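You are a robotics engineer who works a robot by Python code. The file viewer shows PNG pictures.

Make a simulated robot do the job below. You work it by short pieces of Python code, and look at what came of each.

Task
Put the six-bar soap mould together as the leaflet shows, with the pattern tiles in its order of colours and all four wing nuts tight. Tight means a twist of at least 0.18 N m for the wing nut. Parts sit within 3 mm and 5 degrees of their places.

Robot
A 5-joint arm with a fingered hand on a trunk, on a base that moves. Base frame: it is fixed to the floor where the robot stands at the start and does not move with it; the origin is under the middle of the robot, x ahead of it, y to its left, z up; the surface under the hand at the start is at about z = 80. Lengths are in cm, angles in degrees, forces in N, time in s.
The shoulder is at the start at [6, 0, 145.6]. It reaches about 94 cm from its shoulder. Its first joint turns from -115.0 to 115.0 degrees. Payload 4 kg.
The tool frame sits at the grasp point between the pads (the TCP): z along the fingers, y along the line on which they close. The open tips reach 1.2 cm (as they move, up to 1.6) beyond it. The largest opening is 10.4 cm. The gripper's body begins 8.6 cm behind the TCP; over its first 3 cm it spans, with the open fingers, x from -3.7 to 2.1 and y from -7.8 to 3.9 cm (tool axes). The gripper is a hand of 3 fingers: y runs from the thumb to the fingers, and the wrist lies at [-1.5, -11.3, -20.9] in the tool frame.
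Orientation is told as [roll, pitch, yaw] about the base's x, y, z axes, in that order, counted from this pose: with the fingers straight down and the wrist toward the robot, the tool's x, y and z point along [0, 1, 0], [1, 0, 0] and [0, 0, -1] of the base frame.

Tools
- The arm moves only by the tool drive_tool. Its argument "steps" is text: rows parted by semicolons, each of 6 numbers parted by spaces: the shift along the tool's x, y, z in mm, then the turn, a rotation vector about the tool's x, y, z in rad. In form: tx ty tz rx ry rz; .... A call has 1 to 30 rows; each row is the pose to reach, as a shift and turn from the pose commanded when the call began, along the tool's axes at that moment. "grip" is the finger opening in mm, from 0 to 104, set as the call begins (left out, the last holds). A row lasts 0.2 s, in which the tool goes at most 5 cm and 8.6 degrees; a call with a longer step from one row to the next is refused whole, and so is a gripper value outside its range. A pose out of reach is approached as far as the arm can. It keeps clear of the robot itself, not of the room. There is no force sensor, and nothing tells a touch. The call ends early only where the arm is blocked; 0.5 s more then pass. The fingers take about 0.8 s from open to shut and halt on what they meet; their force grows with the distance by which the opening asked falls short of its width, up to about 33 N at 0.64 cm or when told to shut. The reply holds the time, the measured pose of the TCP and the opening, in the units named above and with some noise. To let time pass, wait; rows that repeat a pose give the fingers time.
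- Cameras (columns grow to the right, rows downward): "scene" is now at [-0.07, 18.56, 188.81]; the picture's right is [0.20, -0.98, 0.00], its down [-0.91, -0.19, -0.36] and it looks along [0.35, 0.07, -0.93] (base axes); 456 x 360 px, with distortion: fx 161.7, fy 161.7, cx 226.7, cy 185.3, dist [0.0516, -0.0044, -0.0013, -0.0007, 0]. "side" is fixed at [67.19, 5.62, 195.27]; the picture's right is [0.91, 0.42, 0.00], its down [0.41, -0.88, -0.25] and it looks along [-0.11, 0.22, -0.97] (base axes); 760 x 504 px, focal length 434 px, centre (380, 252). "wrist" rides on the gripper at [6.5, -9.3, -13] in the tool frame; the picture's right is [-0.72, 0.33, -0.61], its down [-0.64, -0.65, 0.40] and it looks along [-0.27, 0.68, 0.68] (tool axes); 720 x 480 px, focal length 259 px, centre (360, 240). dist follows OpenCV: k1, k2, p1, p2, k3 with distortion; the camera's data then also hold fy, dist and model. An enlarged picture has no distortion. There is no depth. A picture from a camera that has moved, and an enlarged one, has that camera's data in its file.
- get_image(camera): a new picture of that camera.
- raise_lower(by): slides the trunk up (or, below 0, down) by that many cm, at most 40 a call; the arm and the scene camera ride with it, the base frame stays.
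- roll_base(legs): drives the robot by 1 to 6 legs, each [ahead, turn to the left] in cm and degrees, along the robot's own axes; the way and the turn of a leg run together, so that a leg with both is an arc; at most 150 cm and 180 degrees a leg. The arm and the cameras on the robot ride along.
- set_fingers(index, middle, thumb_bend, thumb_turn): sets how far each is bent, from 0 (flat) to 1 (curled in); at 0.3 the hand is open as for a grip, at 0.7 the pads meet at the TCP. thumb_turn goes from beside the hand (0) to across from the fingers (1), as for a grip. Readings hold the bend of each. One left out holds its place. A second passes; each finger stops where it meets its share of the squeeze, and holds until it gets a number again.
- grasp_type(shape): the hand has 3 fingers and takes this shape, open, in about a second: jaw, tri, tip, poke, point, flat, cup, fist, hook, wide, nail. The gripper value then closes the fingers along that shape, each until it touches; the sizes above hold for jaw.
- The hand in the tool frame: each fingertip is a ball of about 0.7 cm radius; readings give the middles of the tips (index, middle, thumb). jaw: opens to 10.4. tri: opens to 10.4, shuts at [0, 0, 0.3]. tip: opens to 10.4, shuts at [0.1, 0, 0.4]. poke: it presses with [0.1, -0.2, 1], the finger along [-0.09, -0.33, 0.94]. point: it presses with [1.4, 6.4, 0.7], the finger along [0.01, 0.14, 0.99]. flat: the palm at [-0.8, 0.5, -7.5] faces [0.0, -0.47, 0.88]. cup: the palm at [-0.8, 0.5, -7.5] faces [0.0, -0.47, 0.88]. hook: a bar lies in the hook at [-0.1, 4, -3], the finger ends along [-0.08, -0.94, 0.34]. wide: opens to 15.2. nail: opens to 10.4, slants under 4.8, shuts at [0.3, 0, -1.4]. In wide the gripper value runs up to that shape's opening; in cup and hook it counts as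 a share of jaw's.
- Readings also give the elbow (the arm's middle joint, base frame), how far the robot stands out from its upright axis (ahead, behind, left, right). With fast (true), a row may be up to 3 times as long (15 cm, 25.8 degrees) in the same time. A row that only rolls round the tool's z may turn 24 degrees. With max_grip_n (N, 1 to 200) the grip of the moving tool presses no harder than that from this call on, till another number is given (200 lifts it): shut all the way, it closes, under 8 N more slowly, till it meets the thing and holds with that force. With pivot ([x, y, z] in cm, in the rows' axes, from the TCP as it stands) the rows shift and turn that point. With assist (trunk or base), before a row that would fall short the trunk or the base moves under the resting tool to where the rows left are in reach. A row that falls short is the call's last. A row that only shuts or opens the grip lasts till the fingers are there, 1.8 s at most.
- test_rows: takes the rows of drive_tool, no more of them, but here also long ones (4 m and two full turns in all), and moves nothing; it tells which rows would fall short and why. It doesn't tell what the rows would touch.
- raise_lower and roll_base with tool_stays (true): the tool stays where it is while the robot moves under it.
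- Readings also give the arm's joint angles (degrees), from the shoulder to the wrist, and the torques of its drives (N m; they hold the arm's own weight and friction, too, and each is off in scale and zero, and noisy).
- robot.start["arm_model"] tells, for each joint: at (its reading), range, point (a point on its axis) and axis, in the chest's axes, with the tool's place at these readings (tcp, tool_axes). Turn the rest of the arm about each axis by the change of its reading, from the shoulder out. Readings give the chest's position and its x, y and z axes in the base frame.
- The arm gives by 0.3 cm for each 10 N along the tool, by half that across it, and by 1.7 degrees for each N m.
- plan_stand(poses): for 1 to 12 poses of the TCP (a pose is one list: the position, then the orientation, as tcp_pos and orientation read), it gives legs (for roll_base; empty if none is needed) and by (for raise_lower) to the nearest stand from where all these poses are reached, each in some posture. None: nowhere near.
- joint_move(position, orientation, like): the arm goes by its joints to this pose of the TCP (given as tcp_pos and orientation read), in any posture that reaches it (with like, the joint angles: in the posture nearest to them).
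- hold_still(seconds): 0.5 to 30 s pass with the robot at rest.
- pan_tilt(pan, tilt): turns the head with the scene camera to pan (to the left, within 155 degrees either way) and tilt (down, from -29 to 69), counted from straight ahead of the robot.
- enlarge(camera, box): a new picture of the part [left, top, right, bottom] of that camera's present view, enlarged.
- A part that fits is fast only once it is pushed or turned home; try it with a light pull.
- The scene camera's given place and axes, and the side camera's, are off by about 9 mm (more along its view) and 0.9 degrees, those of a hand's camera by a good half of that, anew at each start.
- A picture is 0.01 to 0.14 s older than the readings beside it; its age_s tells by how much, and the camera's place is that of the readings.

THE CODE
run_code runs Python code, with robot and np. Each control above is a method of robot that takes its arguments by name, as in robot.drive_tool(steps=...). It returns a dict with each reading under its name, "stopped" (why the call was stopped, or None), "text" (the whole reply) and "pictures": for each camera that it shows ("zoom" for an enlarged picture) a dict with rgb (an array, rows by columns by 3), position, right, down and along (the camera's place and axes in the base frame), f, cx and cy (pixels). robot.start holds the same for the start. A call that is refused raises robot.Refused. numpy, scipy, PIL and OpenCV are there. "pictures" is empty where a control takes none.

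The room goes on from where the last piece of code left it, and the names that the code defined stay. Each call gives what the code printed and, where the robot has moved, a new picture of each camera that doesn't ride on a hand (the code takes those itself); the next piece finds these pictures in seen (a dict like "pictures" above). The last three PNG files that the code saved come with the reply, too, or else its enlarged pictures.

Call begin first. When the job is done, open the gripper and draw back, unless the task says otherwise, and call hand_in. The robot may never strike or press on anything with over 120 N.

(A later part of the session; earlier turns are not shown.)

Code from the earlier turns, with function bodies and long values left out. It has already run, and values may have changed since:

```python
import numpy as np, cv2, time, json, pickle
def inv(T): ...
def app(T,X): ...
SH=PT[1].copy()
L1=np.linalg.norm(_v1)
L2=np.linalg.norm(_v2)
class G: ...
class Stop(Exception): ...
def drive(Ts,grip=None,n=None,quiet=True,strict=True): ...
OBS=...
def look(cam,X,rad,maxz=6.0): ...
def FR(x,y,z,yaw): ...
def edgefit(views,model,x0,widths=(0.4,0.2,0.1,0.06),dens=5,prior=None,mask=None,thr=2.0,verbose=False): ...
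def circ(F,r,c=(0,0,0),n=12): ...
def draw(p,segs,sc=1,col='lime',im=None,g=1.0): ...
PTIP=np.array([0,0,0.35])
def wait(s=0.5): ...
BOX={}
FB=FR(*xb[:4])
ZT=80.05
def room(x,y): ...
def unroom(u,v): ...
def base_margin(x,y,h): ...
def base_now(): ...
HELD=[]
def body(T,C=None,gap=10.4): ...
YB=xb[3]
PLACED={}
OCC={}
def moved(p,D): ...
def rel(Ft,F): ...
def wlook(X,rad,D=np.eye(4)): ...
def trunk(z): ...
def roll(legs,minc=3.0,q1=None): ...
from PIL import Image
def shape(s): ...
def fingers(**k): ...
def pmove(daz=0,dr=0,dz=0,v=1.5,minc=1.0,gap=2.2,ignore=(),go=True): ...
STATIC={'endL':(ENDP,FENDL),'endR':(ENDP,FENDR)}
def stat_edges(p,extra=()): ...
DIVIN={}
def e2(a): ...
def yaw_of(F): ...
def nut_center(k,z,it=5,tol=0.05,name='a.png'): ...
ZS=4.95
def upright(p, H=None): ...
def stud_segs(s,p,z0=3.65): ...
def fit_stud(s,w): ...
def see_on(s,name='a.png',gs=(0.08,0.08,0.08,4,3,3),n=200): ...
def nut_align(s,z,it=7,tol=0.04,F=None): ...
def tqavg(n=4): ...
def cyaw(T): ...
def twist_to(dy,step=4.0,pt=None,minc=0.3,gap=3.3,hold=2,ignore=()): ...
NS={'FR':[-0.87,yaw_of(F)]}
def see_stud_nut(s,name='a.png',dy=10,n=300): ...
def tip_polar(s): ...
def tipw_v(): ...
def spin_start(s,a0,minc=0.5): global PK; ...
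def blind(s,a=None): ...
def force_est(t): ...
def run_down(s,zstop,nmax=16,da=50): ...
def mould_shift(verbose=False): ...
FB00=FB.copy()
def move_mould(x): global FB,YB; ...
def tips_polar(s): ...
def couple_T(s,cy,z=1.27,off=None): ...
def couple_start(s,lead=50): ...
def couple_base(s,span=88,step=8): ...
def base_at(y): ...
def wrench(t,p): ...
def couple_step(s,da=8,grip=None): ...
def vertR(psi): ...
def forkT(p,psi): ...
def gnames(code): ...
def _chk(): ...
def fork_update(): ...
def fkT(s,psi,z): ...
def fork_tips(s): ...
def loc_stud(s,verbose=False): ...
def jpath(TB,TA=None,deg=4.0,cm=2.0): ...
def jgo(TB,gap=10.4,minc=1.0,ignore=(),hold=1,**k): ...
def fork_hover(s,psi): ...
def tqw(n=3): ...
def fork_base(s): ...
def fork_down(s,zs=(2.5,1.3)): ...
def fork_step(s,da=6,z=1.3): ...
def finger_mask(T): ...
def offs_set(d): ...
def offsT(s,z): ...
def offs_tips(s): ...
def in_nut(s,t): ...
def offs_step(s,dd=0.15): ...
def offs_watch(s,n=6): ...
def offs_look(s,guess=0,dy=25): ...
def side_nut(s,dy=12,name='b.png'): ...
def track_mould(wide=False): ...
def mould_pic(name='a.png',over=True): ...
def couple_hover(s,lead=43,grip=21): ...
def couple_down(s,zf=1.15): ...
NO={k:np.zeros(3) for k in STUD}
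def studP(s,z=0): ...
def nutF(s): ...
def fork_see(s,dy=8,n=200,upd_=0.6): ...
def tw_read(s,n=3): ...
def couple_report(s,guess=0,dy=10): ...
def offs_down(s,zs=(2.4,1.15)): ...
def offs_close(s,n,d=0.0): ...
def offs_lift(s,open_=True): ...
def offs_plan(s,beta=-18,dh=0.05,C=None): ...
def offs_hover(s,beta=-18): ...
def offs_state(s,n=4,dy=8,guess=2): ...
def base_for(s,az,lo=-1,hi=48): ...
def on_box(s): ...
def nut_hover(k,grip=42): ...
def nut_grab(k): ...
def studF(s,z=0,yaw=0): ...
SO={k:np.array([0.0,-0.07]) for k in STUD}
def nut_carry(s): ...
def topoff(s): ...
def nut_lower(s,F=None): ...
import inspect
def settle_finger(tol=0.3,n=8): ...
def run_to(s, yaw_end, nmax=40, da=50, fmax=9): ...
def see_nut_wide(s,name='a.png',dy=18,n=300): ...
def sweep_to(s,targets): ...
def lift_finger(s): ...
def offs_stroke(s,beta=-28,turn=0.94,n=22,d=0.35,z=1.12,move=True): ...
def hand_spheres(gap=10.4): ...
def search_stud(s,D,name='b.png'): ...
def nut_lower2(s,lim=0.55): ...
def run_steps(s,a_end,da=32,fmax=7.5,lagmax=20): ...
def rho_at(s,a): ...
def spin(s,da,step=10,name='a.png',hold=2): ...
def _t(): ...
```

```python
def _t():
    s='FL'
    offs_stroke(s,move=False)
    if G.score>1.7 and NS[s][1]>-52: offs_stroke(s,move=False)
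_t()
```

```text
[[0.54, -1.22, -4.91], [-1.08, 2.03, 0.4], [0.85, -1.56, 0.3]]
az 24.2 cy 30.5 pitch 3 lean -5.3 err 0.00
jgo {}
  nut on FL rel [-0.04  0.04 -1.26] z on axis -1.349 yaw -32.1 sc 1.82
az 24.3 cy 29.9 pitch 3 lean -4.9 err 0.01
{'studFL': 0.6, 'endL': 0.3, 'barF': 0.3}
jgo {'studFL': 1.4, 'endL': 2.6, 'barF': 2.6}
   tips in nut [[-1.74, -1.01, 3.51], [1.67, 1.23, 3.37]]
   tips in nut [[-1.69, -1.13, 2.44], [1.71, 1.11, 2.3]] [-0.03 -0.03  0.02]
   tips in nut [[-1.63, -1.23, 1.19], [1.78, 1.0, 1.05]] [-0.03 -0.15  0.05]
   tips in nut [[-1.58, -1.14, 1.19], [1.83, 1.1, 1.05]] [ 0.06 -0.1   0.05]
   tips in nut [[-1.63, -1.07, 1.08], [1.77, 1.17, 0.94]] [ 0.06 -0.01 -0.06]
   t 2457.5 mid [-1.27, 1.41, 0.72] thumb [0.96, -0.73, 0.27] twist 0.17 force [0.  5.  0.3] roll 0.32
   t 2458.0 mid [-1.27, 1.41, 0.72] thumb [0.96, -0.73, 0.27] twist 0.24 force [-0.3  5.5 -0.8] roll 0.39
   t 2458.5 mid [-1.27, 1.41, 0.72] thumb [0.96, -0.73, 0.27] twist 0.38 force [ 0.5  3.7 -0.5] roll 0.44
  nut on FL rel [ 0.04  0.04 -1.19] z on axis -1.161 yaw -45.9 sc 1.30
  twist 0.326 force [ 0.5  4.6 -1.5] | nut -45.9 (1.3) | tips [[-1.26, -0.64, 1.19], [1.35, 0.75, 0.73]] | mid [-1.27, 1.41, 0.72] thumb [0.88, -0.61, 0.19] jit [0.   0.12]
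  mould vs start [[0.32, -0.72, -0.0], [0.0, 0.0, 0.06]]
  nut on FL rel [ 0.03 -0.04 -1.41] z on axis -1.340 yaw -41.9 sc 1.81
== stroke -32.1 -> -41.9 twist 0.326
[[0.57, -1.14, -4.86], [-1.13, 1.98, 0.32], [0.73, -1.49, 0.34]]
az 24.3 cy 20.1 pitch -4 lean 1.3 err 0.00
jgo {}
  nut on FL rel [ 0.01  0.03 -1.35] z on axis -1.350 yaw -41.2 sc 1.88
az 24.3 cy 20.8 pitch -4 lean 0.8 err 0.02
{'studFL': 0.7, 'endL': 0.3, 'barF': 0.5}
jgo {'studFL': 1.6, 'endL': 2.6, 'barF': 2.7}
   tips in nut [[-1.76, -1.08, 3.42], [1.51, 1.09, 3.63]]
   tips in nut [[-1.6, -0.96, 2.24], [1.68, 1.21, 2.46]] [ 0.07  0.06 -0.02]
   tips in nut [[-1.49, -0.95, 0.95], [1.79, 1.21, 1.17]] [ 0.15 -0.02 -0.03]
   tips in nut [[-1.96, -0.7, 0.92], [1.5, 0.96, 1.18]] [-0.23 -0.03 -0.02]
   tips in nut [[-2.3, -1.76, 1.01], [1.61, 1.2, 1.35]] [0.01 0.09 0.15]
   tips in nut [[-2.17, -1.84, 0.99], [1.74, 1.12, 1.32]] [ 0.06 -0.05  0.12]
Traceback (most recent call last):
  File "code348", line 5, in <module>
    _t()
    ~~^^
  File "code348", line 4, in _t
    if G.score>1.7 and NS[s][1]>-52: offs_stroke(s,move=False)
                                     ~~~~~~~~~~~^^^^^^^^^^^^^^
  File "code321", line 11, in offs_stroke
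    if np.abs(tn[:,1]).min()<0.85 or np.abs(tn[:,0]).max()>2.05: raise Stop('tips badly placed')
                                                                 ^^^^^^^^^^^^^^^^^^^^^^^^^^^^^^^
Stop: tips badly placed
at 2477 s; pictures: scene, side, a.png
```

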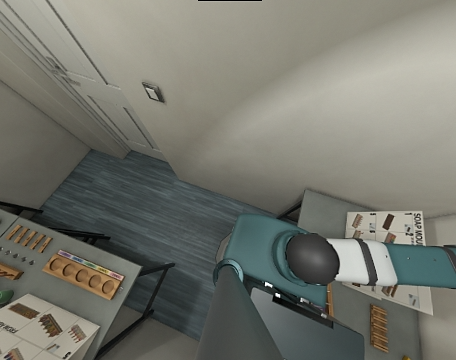

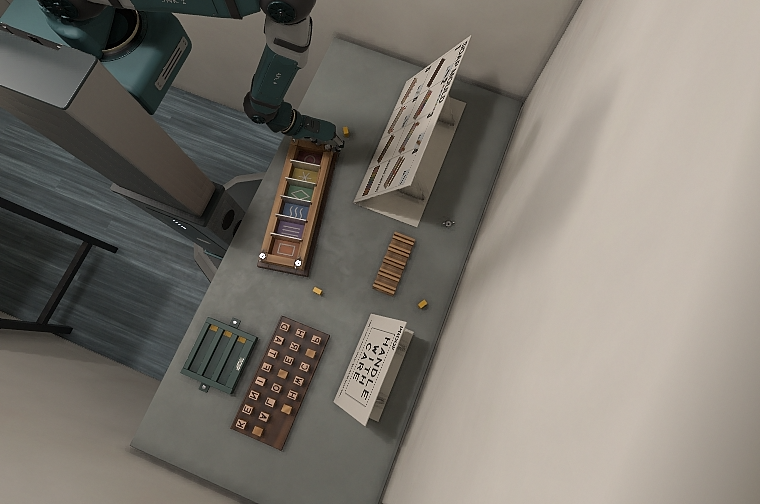

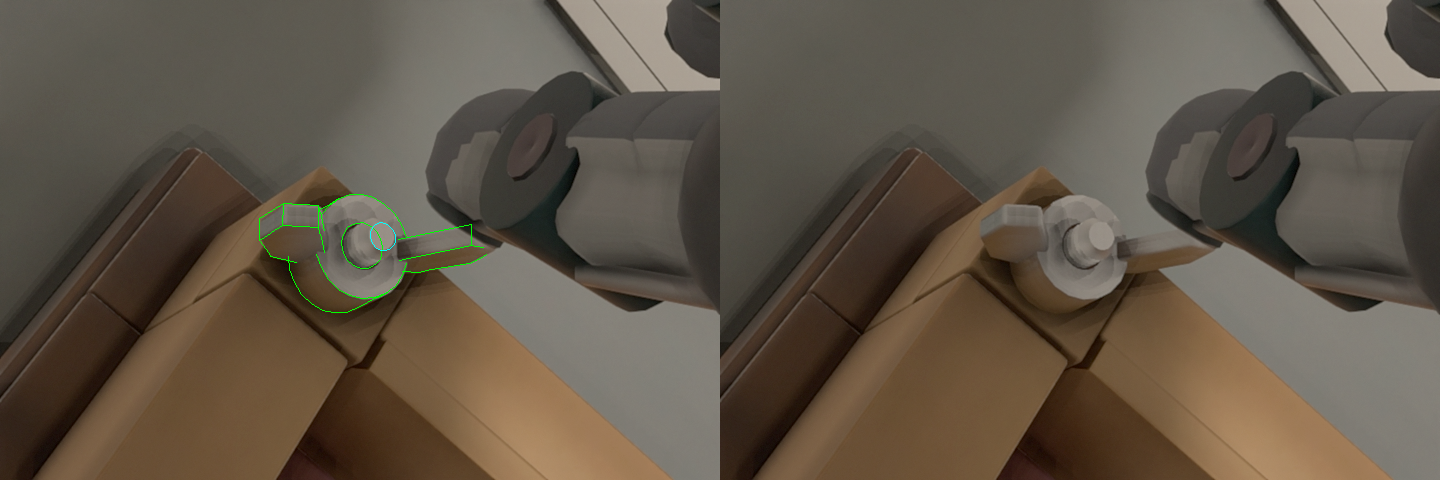

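```python
def _t():
    s='FL'
    print(G.r['fingertips'])
    offs_lift(s,False); wait(1.0); print(G.r['fingertips']); track_mould(True); fork_see(s,14,500,0.5)
    print(NO[s],SO[s])
    offs_stroke(s,move=False,z=1.15)
_t()
```

```text
[[0.57, -1.14, -4.86], [-1.13, 1.98, 0.32], [0.91, -2.5, 0.41]]
[[0.57, -1.14, -4.86], [-1.13, 1.98, 0.32], [-0.34, -2.4, 0.45]]
n 2177 med 0.0177 inl 0.82
  mould vs start [[0.33, -0.72, -0.0], [0.0, 0.0, 0.04]]
  nut on FL rel [-0.01  0.03 -1.3 ] z on axis -1.338 yaw -41.5 sc 1.86
[-0.01  0.02  0.  ] [0.02 0.01]
[[0.57, -1.14, -4.86], [-1.08, 1.98, 0.33], [0.8, -1.64, 0.28]]
az 24.3 cy 20.5 pitch -4 lean 1.0 err 0.01
jgo {}
  nut on FL rel [ 0.01  0.03 -1.35] z on axis -1.354 yaw -41.3 sc 1.86
az 24.3 cy 20.7 pitch -4 lean 0.8 err 0.01
{'studFL': 0.7, 'endL': 0.4, 'barF': 0.6}
jgo {'studFL': 1.6, 'endL': 2.7, 'barF': 2.7}
   tips in nut [[-1.82, -1.17, 3.36], [1.54, 1.13, 3.51]]
   tips in nut [[-1.76, -1.12, 2.43], [1.6, 1.18, 2.59]] [-0.01  0.09  0.12]
   tips in nut [[-1.68, -1.18, 2.33], [1.69, 1.12, 2.49]] [ 0.01 -0.01  0.01]
   tips in nut [[-1.52, -1.11, 1.12], [1.79, 1.11, 1.25]] [ 0.08 -0.08  0.03]
   tips in nut [[-1.56, -1.14, 1.08], [1.73, 1.18, 1.22]] [ 0.08  0.01 -0.01]
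   t 2491.0 mid [-1.1, 1.48, 0.82] thumb [0.72, -0.57, 0.18] twist 0.31 force [ 1.9  2.6 -0.6] roll 0.32
   t 2491.5 mid [-1.1, 1.48, 0.82] thumb [0.72, -0.57, 0.18] twist 0.36 force [ 1.2  2.7 -0.6] roll 0.36
   t 2492.0 mid [-1.1, 1.48, 0.82] thumb [0.72, -0.57, 0.18] twist 0.25 force [ 0.9  3.6 -0.5] roll 0.31
  twist 0.254 force [1.  3.1 0. ] | nut -61.3 (0.0) | tips [[-1.04, -0.84, 1.22], [1.04, 0.99, 0.69]] | mid [-1.1, 1.48, 0.82] thumb [0.72, -0.57, 0.18] jit [0. 0.]
  mould vs start [[0.4, -0.69, -0.0], [0.0, 0.0, -0.34]]
  nut on FL rel [ 0.04 -0.04 -1.4 ] z on axis -1.324 yaw -47.5 sc 1.87
== stroke -41.3 -> -47.5 twist 0.254
at 2497 s; pictures: scene, side, a.png
```

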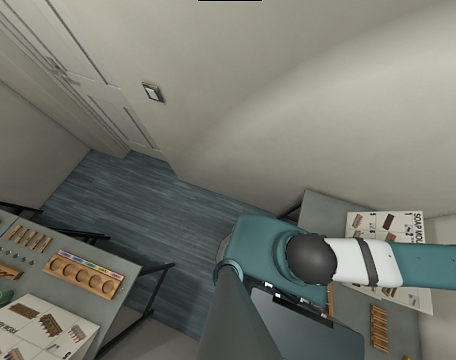

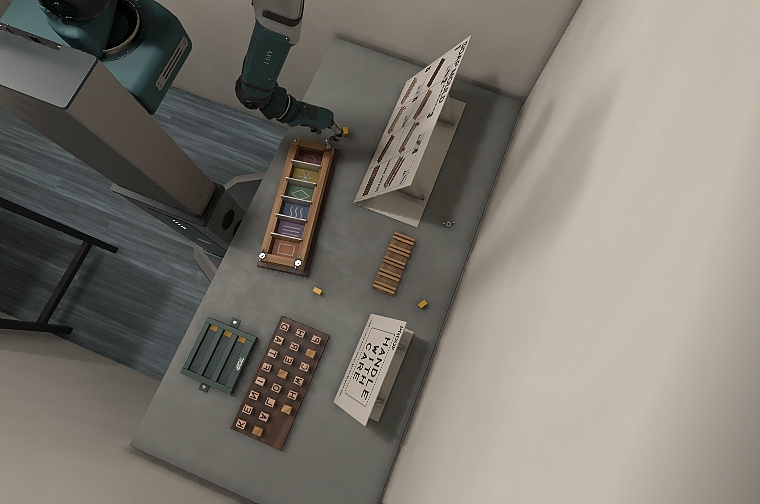

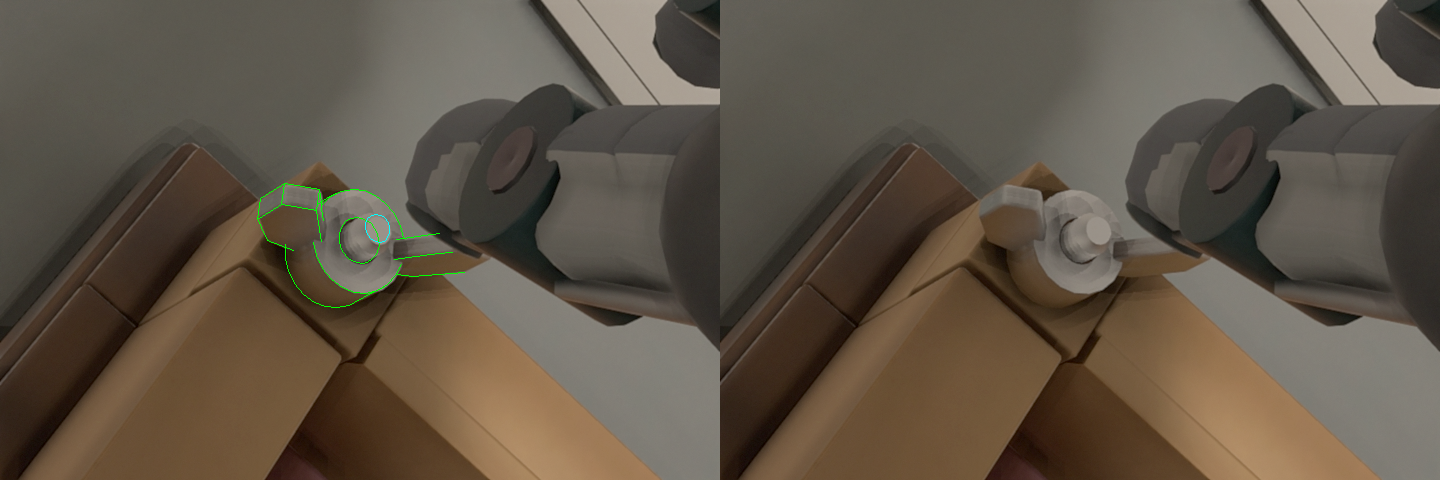

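```python
def offs_stroke(s,beta=-28,turn=0.94,n=22,d=0.35,z=1.15,move=True,bias=0.0):
    if move:
        cy=(NS[s][1]+90+beta-10+90)%180-90+10; dd=base_for(s,cy)
        if abs(dd)>4:
            drive([G.Tc]); p=app(G.Tc,PTIP)
            if p[2]<studP(s,6)[2]: pmove(dz=studP(s,6.5)[2]-p[2],minc=0.3,gap=2.2)
            roll([[dd,0]]); trunk(140)
    fingers(thumb_turn=turn,thumb_bend=0.6,middle=0.58); wait(0.5)
    offs_hover(s,beta); offs_down(s,(2.4,z))
    tn=np.array(in_nut(s,offs_tips(s)))
    if np.abs(tn[:,1]).min()<0.85 or np.abs(tn[:,0]).max()>2.05: raise Stop('tips badly placed')
    y0=NS[s][1]
    if bias: G.off=G.off+bias*e2(G.cy); drive([offsT(s,z)]*2)
    drive([G.Tc],n=n); offs_set(d); offs_watch(s,4); offs_state(s,5,20,10); tw=G.tw
    offs_set(1.8); offs_lift(s,False); track_mould(True); NS[s][1]=y0-14; fork_see(s,26,1000,0.5); print('== stroke %.1f -> %.1f twist %.3f'%(y0,NS[s][1],tw)); return tw
def _t():
    track_mould(True)
    offs_stroke('FL',n=26,d=0.25,bias=-0.08)
_t()
```

```text
n 2187 med 0.0187 inl 0.8
  mould vs start [[0.4, -0.69, -0.0], [0.0, 0.0, -0.34]]
pmove {}
legs [[5.9, 0.0]] margins {'right': 35.8, 'left': 16.4, 'table': 3.4, 't2': 29.4, 'leg': 16.3} q1 72 arm {'studNL': 5.6, 'studFL': 5.8, 'endL': 6.7, 'barN': 6.9, 'barF': 7.2, 'din4': 7.3}
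base [-1.21 37.77 93.8 ]
[[0.57, -1.14, -4.86], [-1.03, 1.96, 0.35], [0.78, -1.52, 0.29]]
az 14.1 cy 14.5 pitch -1 lean -2.0 err 0.02
jgo {}
  nut on FL rel [-0.03  0.06 -1.28] z on axis -1.379 yaw -47.8 sc 1.86
az 14.1 cy 14.2 pitch -1 lean -1.8 err 0.01
{'studFL': 0.7, 'endL': 0.4, 'barF': 0.6}
jgo {'studFL': 1.5, 'endL': 2.7, 'barF': 2.7}
   tips in nut [[-1.45, -0.97, 3.56], [1.79, 1.24, 3.6]]
   tips in nut [[-1.66, -1.03, 2.45], [1.57, 1.19, 2.48]] [0.01 0.08 0.09]
   tips in nut [[-1.74, -1.17, 2.4], [1.49, 1.06, 2.44]] [-0.15  0.05  0.04]
   tips in nut [[-1.7, -1.09, 2.27], [1.53, 1.13, 2.32]] [-0.06  0.07 -0.09]
   tips in nut [[-1.59, -1.1, 2.37], [1.64, 1.12, 2.42]] [ 0.   -0.02  0.01]
   tips in nut [[-1.48, -1.17, 0.99], [1.75, 1.04, 1.04]] [ 0.02 -0.15 -0.11]
   tips in nut [[-1.57, -1.13, 1.09], [1.67, 1.09, 1.13]] [ 0.   -0.05 -0.02]
   t 2514.0 mid [-1.1, 1.26, 0.62] thumb [0.95, -0.5, 0.12] twist 0.34 force [1.  2.9 0.8] roll 0.38
   t 2514.6 mid [-1.21, 1.38, 0.7] thumb [1.0, -0.38, 0.14] twist 0.31 force [0.3 3.3 1.5] roll 0.38
   t 2515.1 mid [-1.21, 1.38, 0.7] thumb [1.0, -0.38, 0.14] twist 0.26 force [0.5 3.6 0.3] roll 0.34
   t 2515.6 mid [-1.21, 1.38, 0.7] thumb [1.0, -0.38, 0.14] twist 0.32 force [0.4 4.7 1. ] roll 0.43
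  twist 0.347 force [0.1 4.2 1.2] | nut -57.8 (0.0) | tips [[-1.49, -0.41, 1.32], [1.17, 0.6, 0.85]] | mid [-1.21, 1.38, 0.7] thumb [1.0, -0.38, 0.14] jit [0. 0.]
n 2204 med 0.0162 inl 0.81
  mould vs start [[0.4, -0.7, -0.0], [0.0, 0.0, -0.34]]
  nut on FL rel [ 0.04  0.01 -1.38] z on axis -1.337 yaw -64.3 sc 1.87
== stroke -47.8 -> -64.3 twist 0.347
at 2521 s; pictures: scene, side, a.png
```

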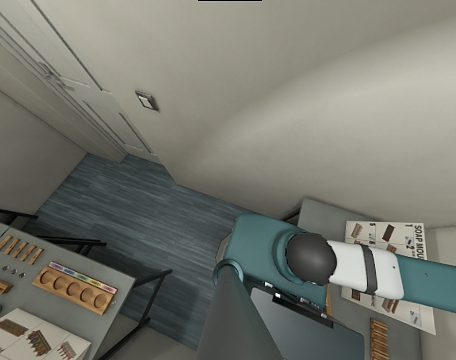

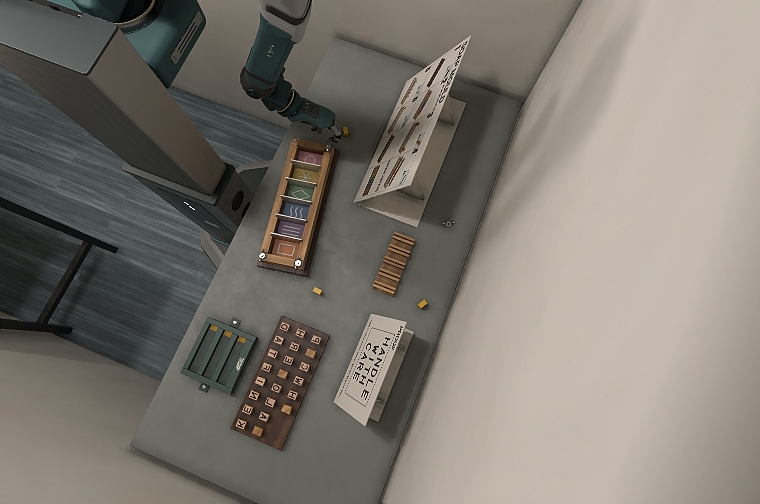

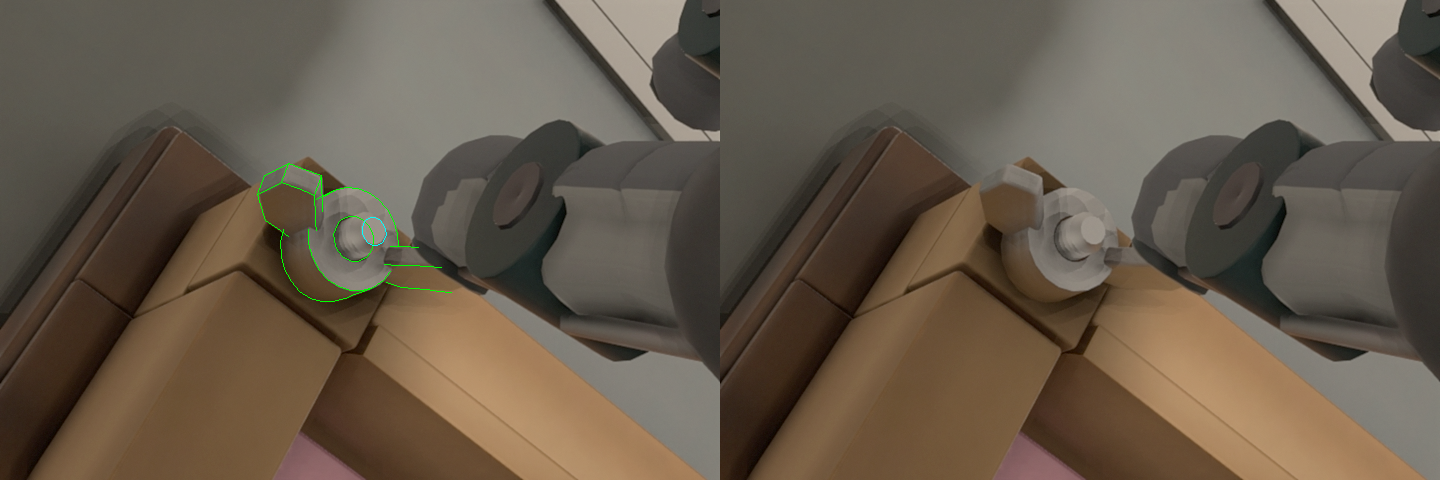

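```python
offs_stroke('FL',n=26,d=0.35,bias=-0.08)
```

```text
pmove {}
legs [[9.5, 0.0]] margins {'right': 42.2, 'left': 6.4, 'table': 3.0, 't2': 32.3, 'leg': 7.0} q1 82 arm {'studNL': 6.1, 'studFL': 5.6, 'endL': 7.0, 'barN': 7.4, 'barF': 7.1}
base [-1.97 47.38 93.9 ]
[[0.44, -1.23, -4.98], [-1.11, 2.03, 0.4], [0.87, -1.61, 0.32]]
az -3.1 cy -2.3 pitch 0 lean -2.2 err 0.01
jgo {}
  nut on FL rel [ 0.02  0.04 -1.31] z on axis -1.346 yaw -64.4 sc 1.86
az -3.1 cy -2.4 pitch 0 lean -2.2 err 0.01
{'studFL': 0.7, 'endL': 0.5, 'barF': 0.5}
jgo {'studFL': 1.5, 'endL': 2.8, 'barF': 2.7}
   tips in nut [[-1.74, -1.14, 3.55], [1.71, 1.15, 3.53]]
   tips in nut [[-1.79, -1.05, 2.38], [1.66, 1.24, 2.36]] [0.05 0.1  0.03]
   tips in nut [[-1.65, -1.08, 2.34], [1.81, 1.2, 2.31]] [ 0.08 -0.04 -0.01]
   tips in nut [[-1.61, -1.16, 2.22], [1.85, 1.12, 2.2]] [ 0.03 -0.12 -0.13]
   tips in nut [[-1.84, -1.16, 2.43], [1.62, 1.12, 2.4]] [-0.08  0.1   0.08]
   tips in nut [[-1.79, -1.2, 1.25], [1.67, 1.08, 1.23]] [-0.09  0.04  0.15]
   tips in nut [[-1.76, -1.12, 1.11], [1.7, 1.16, 1.08]] [-0.01  0.04  0.  ]
   t 2538.3 mid [-1.21, 1.58, 0.75] thumb [0.63, -0.72, 0.27] twist 0.41 force [ 3.1  3.2 -3.6] roll 0.44
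   t 2538.8 mid [-1.2, 1.36, 0.71] thumb [0.71, -0.73, 0.15] twist 0.47 force [ 2.4  4.3 -3.6] roll 0.52
   t 2539.3 mid [-1.12, 1.32, 0.75] thumb [0.78, -0.61, 0.09] twist 0.41 force [ 3.5  4.4 -4.5] roll 0.48
   t 2539.8 mid [-1.12, 1.32, 0.75] thumb [0.85, -0.72, 0.17] twist 0.48 force [ 3.3  6.7 -4. ] roll 0.61
  nut on FL rel [ 0.01  0.06 -1.3 ] z on axis -1.348 yaw -72.5 sc 1.34
  twist 0.443 force [ 2.9  5.8 -3.4] | nut -72.5 (1.3) | tips [[-1.22, -0.67, 1.36], [1.37, 0.65, 0.89]] | mid [-1.19, 1.46, 0.75] thumb [0.79, -0.65, 0.19] jit [0.11 0.  ]
n 1901 med 0.0353 inl 0.71
  mould vs start [[0.41, -0.61, 0.0], [0.0, 0.0, -1.29]]
  nut on FL rel [-0.05  0.06 -1.25] z on axis -1.369 yaw -54.0 sc 1.36
== stroke -64.4 -> -54.0 twist 0.443
at 2545 s; pictures: scene, side, a.png
```

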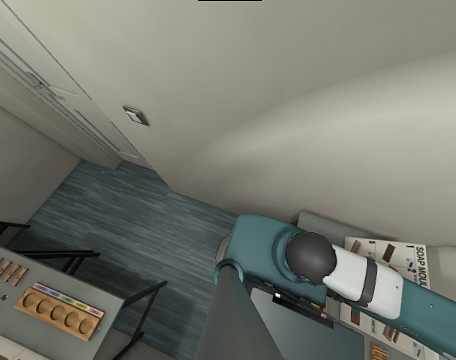

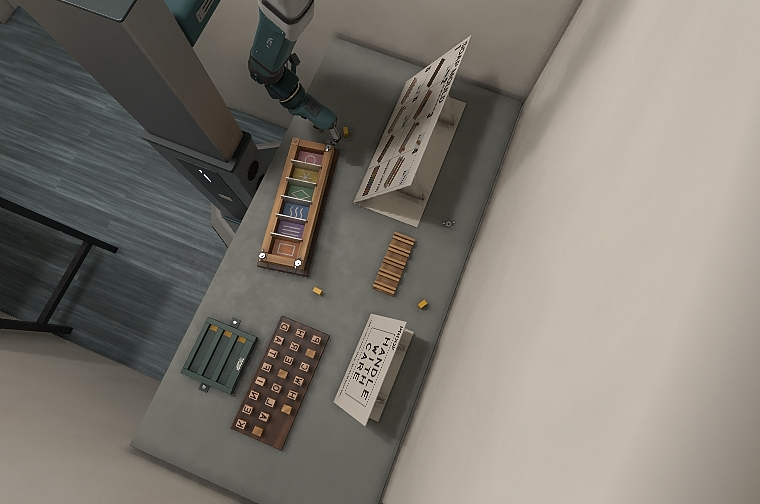

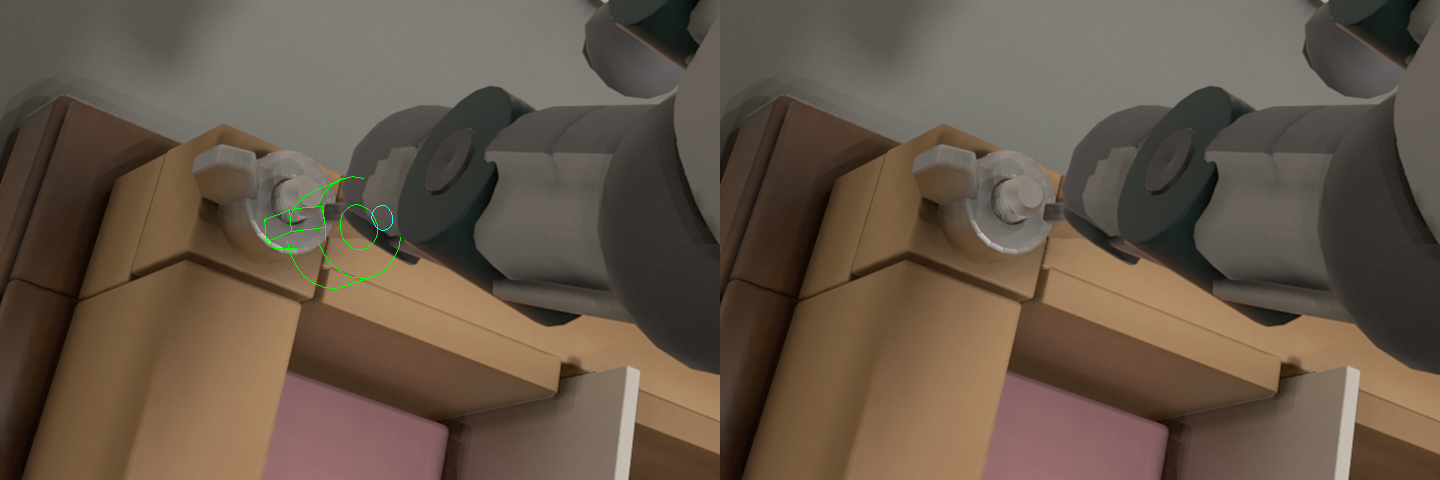

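```python
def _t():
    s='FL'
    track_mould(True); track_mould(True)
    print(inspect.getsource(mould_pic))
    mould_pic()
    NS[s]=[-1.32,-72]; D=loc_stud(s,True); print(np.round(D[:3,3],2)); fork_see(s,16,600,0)
_t()
```

```text
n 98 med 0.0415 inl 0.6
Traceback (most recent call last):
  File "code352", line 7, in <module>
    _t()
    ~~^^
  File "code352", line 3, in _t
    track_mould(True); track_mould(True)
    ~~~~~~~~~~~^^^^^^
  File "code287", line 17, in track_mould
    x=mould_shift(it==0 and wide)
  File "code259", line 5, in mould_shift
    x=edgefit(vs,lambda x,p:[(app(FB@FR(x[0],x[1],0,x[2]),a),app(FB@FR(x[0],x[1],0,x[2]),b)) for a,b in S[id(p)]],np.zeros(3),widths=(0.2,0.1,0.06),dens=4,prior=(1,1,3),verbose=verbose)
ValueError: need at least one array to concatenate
at 2545 s; pictures: 6403_zoom.png, 6404_zoom.png, 6405_zoom.png
```

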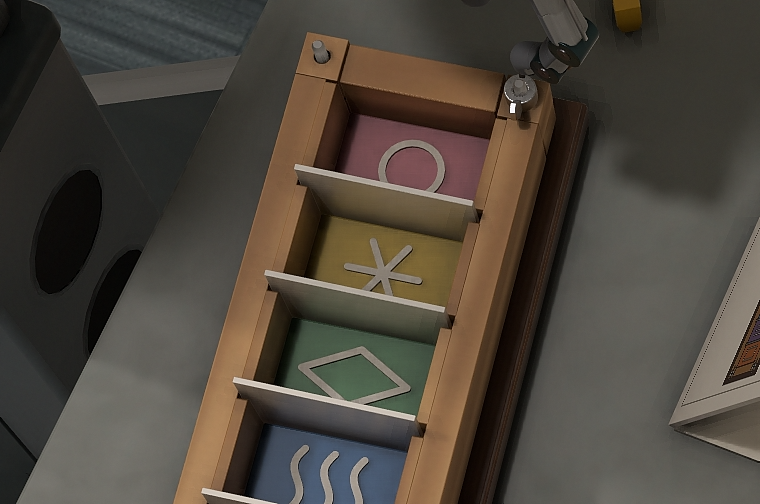

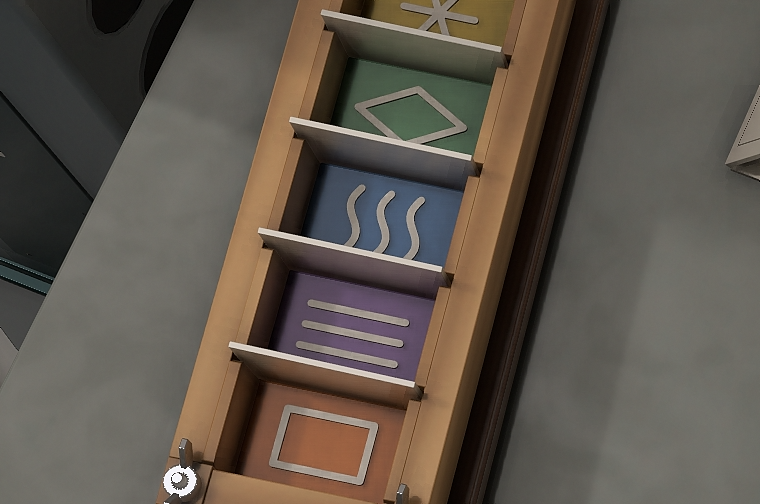

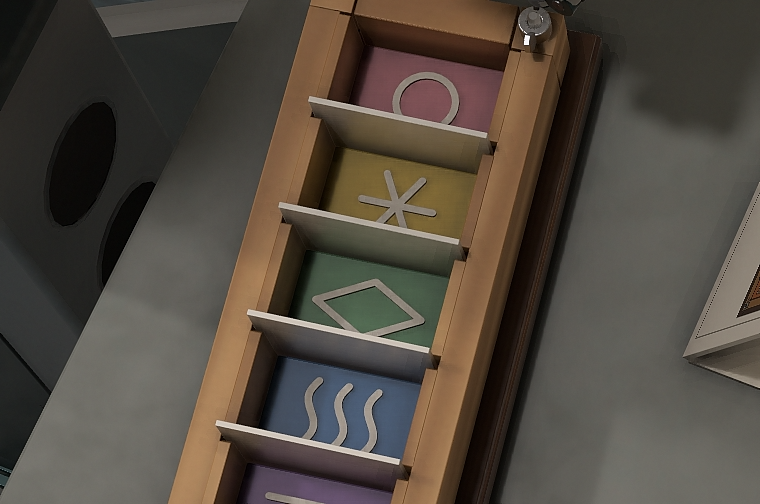

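```python
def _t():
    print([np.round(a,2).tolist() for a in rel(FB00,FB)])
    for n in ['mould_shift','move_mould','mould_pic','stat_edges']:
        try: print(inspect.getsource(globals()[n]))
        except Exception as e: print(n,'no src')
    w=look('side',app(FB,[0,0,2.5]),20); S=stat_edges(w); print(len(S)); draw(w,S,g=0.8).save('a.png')
_t()
```

```text
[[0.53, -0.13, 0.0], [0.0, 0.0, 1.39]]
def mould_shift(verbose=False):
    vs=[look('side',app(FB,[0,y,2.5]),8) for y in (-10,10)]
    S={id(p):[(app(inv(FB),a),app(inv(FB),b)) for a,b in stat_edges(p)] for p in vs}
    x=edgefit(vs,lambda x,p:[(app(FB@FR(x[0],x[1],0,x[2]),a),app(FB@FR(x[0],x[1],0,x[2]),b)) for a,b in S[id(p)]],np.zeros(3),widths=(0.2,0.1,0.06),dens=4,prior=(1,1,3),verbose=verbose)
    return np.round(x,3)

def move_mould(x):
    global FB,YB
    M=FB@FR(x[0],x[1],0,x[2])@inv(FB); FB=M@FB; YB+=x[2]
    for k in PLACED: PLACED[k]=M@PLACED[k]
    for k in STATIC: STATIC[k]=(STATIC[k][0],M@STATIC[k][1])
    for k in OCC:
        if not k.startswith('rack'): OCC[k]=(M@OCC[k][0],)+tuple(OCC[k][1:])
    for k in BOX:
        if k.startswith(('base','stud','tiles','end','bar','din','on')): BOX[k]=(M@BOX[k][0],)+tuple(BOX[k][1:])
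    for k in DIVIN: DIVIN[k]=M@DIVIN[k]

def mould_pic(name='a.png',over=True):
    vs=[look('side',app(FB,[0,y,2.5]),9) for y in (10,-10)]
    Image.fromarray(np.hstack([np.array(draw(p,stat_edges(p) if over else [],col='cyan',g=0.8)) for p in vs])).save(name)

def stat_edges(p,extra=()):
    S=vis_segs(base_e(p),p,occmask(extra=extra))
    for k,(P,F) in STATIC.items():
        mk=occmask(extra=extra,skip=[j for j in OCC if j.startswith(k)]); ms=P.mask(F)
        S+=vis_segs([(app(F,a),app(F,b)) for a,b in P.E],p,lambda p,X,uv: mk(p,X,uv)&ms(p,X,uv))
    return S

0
at 2545 s; pictures: a.png
```

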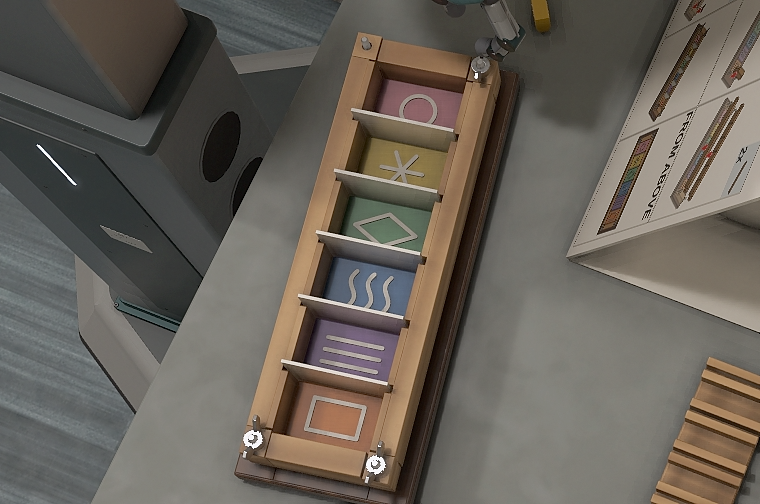

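```python
def orthoT(T):
    U,_,V=np.linalg.svd(T[:3,:3]); T=T.copy(); T[:3,:3]=U@V; T[3]=[0,0,0,1]; return T
def set_mould(Fn):
    global FB,YB
    Fn=orthoT(Fn); M=Fn@np.linalg.inv(FB); f=lambda X: orthoT(M@X); FB=Fn; YB=yaw_of(FB)
    for k in PLACED: PLACED[k]=f(PLACED[k])
    for k in STATIC: STATIC[k]=(STATIC[k][0],f(STATIC[k][1]))
    for k in OCC:
        if not k.startswith('rack'): OCC[k]=(f(OCC[k][0]),)+tuple(OCC[k][1:])
    for k in BOX:
        if k.startswith(('base','stud','tiles','end','bar','din','on')): BOX[k]=(f(BOX[k][0]),)+tuple(BOX[k][1:])
    for k in DIVIN: DIVIN[k]=f(DIVIN[k])
def move_mould(x): set_mould(FB@FR(x[0],x[1],0,x[2]))
def _t():
    print(np.round(FB,4), YB, yaw_of(FB00)); print(np.linalg.svd(FB[:3,:3])[1])
    for k in STATIC: print(k, np.round(np.linalg.svd((np.linalg.inv(FB)@STATIC[k][1])[:3,:3])[1],4), np.round((np.linalg.inv(FB)@STATIC[k][1])[:3,3],2))
    for k in BOX:
        if k.startswith('on'): print(k,np.round((np.linalg.inv(FB)@BOX[k][0])[:3,3],2))
_t()
```

```text
[[ 0.5  -0.13  0.   29.6 ]
 [ 0.13  0.45  0.   34.89]
 [ 0.    0.    0.62 82.06]
 [ 0.    0.    0.    1.  ]] 15.329507599529816 13.94327496117095
[0.62 0.52 0.47]
endL [1. 1. 1.] [ 0.   16.78  0.02]
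endR [1. 1. 1.] [ -0.03 -16.77   0.05]
barN [1. 1. 1.] [-4.77 -0.03  0.05]
barF [1. 1. 1.] [ 4.83 -0.07  0.07]
din1 [1. 1. 1.] [ 0.03 -5.35  0.24]
din0 [1. 1. 1.] [  0.03 -10.64   0.24]
din2 [1. 1. 1.] [ 0.03 -0.05  0.24]
din3 [1. 1. 1.] [0.03 5.25 0.24]
din4 [1. 1. 1.] [ 0.03 10.54  0.24]
onFR [  4.74 -16.81   3.63]
onFRh [  4.74 -16.81   3.63]
onNR [ -4.77 -16.82   3.63]
onNRh [ -4.77 -16.82   3.63]
at 2545 s; pictures: none, as the robot has not moved
```

```python
def _t():
    s='FL'
    set_mould(FB00@FR(0.40,-0.70,0,-0.34)); print([np.round(a,2).tolist() for a in rel(FB00,FB)], FB[:3,3])
    track_mould(True); track_mould(True); mould_pic('b.png')
    NS[s]=[-1.32,-72]; NO[s]=np.zeros(3); D=loc_stud(s,True); print(np.round(D[:3,3],2)); fork_see(s,16,600,0); on_box(s)
_t()
```

```text
[[0.4, -0.7, 0.0], [0.0, 0.0, -0.34]] [29.61 34.3  82.06]
n 2191 med 0.0197 inl 0.79
  mould vs start [[0.42, -0.68, 0.0], [0.0, 0.0, -0.44]]
n 2200 med 0.0194 inl 0.79
  mould vs start [[0.43, -0.68, 0.0], [0.0, 0.0, -0.43]]
n 436 med 0.0184 inl 0.87
[-0.02 -0.03  0.29]
  nut on FL rel [-0.01  0.05 -1.3 ] z on axis -1.370 yaw -71.6 sc 1.81
at 2545 s; pictures: b.png, a.png
```

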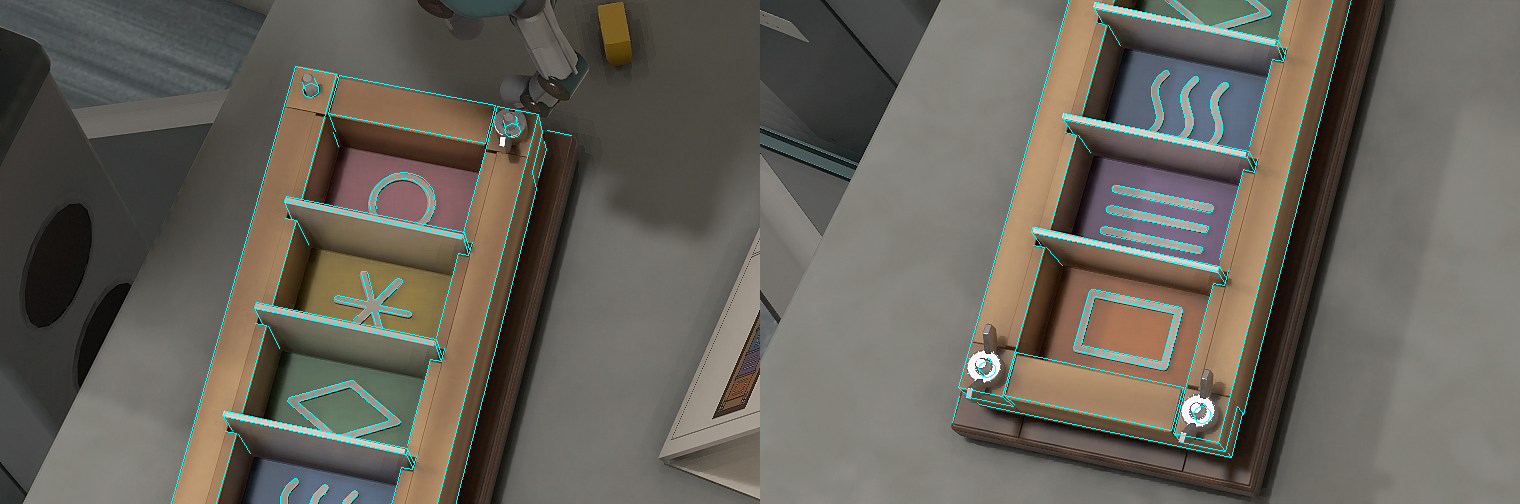

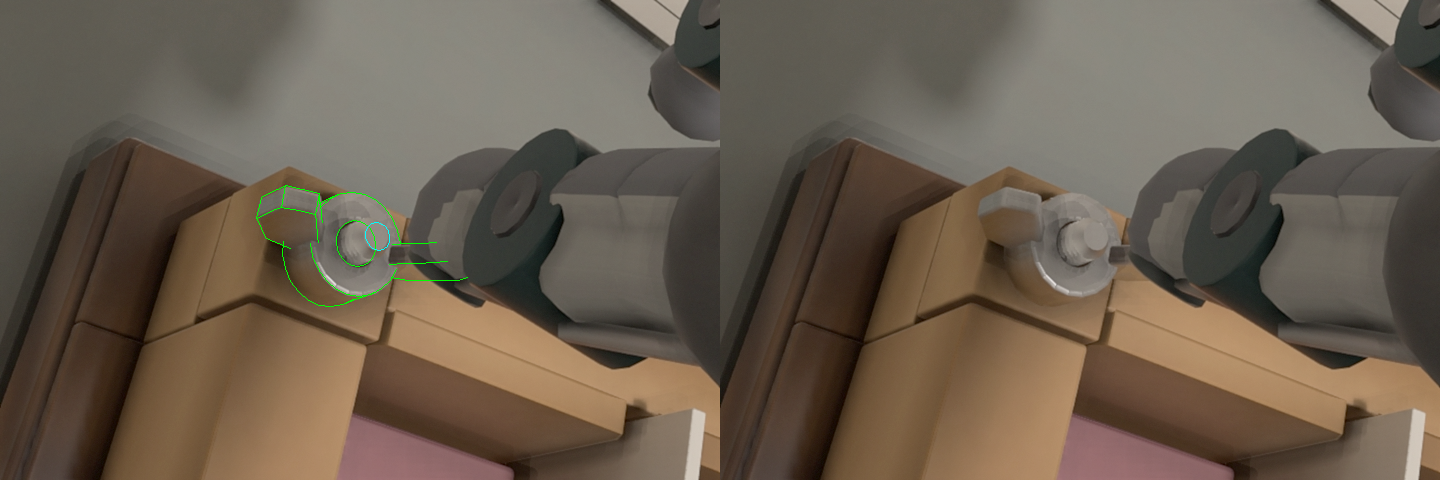

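```python
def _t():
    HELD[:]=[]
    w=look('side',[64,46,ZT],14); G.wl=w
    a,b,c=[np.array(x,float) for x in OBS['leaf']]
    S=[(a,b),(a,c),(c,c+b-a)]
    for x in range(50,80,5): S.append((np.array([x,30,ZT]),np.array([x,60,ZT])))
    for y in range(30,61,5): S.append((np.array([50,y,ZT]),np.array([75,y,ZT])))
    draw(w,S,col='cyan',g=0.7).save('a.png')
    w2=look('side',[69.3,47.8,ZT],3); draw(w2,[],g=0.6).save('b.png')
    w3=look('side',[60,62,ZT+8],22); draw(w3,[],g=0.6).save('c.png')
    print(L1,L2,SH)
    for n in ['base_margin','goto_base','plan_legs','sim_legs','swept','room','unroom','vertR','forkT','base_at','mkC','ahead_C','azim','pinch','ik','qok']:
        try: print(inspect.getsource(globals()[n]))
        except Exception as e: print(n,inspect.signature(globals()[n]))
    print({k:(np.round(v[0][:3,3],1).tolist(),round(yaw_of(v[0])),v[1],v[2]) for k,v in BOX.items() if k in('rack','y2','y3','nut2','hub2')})
_t()
```

```text
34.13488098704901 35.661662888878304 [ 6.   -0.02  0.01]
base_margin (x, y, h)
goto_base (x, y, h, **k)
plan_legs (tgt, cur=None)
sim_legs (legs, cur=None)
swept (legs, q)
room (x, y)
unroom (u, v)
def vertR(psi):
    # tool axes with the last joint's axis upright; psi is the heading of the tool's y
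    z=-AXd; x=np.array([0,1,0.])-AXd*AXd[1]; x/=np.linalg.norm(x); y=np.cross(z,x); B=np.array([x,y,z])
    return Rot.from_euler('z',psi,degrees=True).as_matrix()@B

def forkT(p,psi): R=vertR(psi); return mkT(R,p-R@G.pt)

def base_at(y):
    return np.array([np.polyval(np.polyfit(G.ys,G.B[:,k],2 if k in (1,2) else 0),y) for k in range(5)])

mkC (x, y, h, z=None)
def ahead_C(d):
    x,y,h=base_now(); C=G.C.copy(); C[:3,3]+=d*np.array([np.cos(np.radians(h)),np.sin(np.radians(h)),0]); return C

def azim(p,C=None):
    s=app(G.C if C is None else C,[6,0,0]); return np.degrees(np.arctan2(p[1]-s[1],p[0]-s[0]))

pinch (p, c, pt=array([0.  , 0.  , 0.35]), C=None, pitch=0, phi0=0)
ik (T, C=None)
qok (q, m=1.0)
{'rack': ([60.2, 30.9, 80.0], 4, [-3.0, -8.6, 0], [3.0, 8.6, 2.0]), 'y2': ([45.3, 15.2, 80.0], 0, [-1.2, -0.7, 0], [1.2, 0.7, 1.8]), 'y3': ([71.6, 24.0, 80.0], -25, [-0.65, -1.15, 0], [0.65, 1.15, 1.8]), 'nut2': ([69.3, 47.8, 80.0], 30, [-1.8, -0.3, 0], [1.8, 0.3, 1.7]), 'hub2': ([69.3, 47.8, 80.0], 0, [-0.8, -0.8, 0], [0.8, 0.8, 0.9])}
at 2545 s; pictures: a.png, b.png, c.png
```

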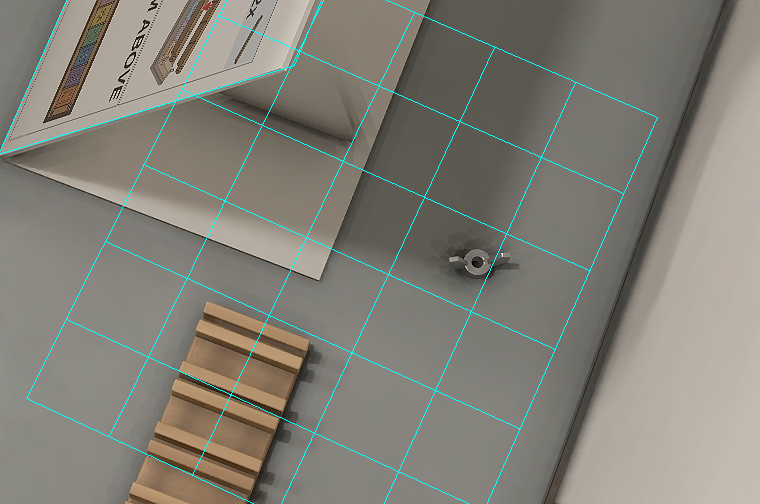

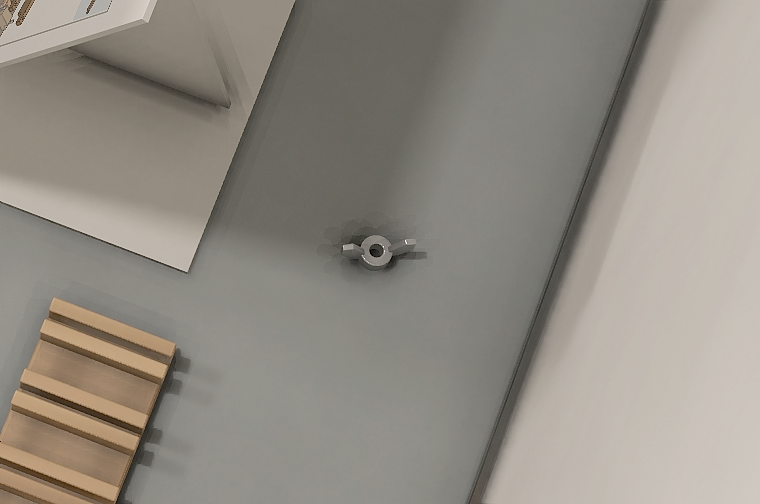

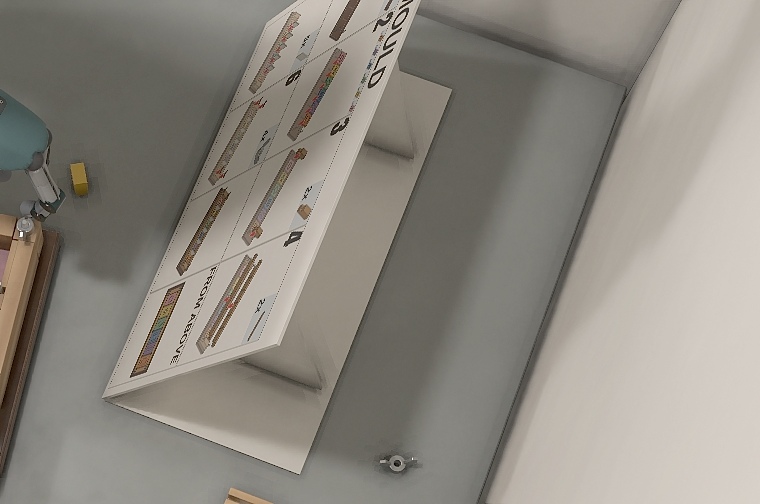

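```python
def _t():
    print(base_margin(*base_now())); print(room(0,0), unroom(0,0))
    for h in (3.4,20,35,50,70,93.4):
        row=[]
        for v in (-20,-10,-5,0,10,20,30,40,47):
            best=None
            for u in np.arange(16,-12,-0.5):
                x,y=unroom(u,v); m_=base_margin(x,y,h)
                if min(m_.values())>=3: best=u; break
            row.append(best)
        print(h,row)
    P,R=body(G.Tc)[:2]; print(len(P)); print(np.round(np.c_[P,R][-40:],1))
_t()
```

```text
{'right': np.float64(51.803454204693395), 'left': np.float64(6.296545795306599), 'table': np.float64(3.1831728733827234), 't2': np.float64(36.837283035544374), 'leg': np.float64(6.9059915175389435)}
(np.float64(0.0), np.float64(0.0)) (np.float64(0.0), np.float64(0.0))
3.4 [None, None, None, np.float64(5.5), np.float64(14.5), np.float64(14.5), np.float64(14.5), np.float64(14.5), np.float64(14.5)]
20 [None, None, None, np.float64(5.5), np.float64(10.5), np.float64(10.5), np.float64(10.5), np.float64(10.5), np.float64(10.5)]
35 [None, None, None, np.float64(5.5), np.float64(7.5), np.float64(7.5), np.float64(7.5), np.float64(7.5), np.float64(7.5)]
50 [None, None, None, np.float64(4.5), np.float64(4.5), np.float64(4.5), np.float64(4.5), np.float64(4.5), np.float64(4.5)]
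70 [None, None, None, np.float64(2.0), np.float64(2.0), np.float64(2.0), np.float64(2.0), np.float64(2.0), np.float64(2.0)]
93.4 [None, None, None, np.float64(1.0), np.float64(1.0), np.float64(1.0), np.float64(1.0), np.float64(1.0), np.float64(1.0)]
56
[[ 36.4  50.5  93.2   0.8]
 [ 35.9  50.5  92.5   0.7]
 [ 33.4  52.6 100.4   1. ]
 [ 34.3  52.5  99.1   1. ]
 [ 35.2  52.4  97.8   1. ]
 [ 36.   52.3  96.4   1. ]
 [ 36.   52.3  96.4   1. ]
 [ 36.   52.3  95.1   0.9]
 [ 36.   52.2  93.7   0.9]
 [ 36.   52.2  93.7   0.8]
 [ 36.   52.2  93.1   0.8]
 [ 35.9  52.2  92.5   0.7]
 [ 27.4  52.3 101.8   2. ]
 [ 26.4  52.3  99.9   1.6]
 [ 25.4  52.2  97.9   1.2]
 [ 25.4  52.2  97.9   1.2]
 [ 24.9  52.2  96.3   1.1]
 [ 24.4  52.2  94.7   1. ]
 [ 24.4  52.2  94.7   1. ]
 [ 24.3  52.1  93.6   0.9]
 [ 24.1  52.1  92.6   0.7]
 [ 19.8  54.4 109.8   1. ]
 [ 19.7  56.2 108.8   1. ]
 [ 19.6  58.  107.9   1. ]
 [ 19.4  59.8 106.9   1. ]
 [ 19.5  59.7 106.8   1.9]
 [ 18.6  51.6 113.8   5.8]
 [ 20.4  51.4 118.6   6. ]
 [ 22.1  51.3 123.4   6.3]
 [ 23.9  51.1 128.2   6.5]
 [ 25.7  51.  132.9   6.8]
 [ 27.4  50.8 137.7   7. ]
 [ 29.2  50.6 142.5   7.3]
 [ 30.9  50.5 147.3   7.5]
 [ 30.9  50.5 147.3   8. ]
 [ 24.3  51.1 145.8   8. ]
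 [ 17.6  51.7 144.4   8. ]
 [ 11.   52.3 142.9   8. ]
 [  4.4  52.9 141.4   8. ]
 [ -2.3  53.5 140.    8. ]]
at 2545 s; pictures: none, as the robot has not moved
```

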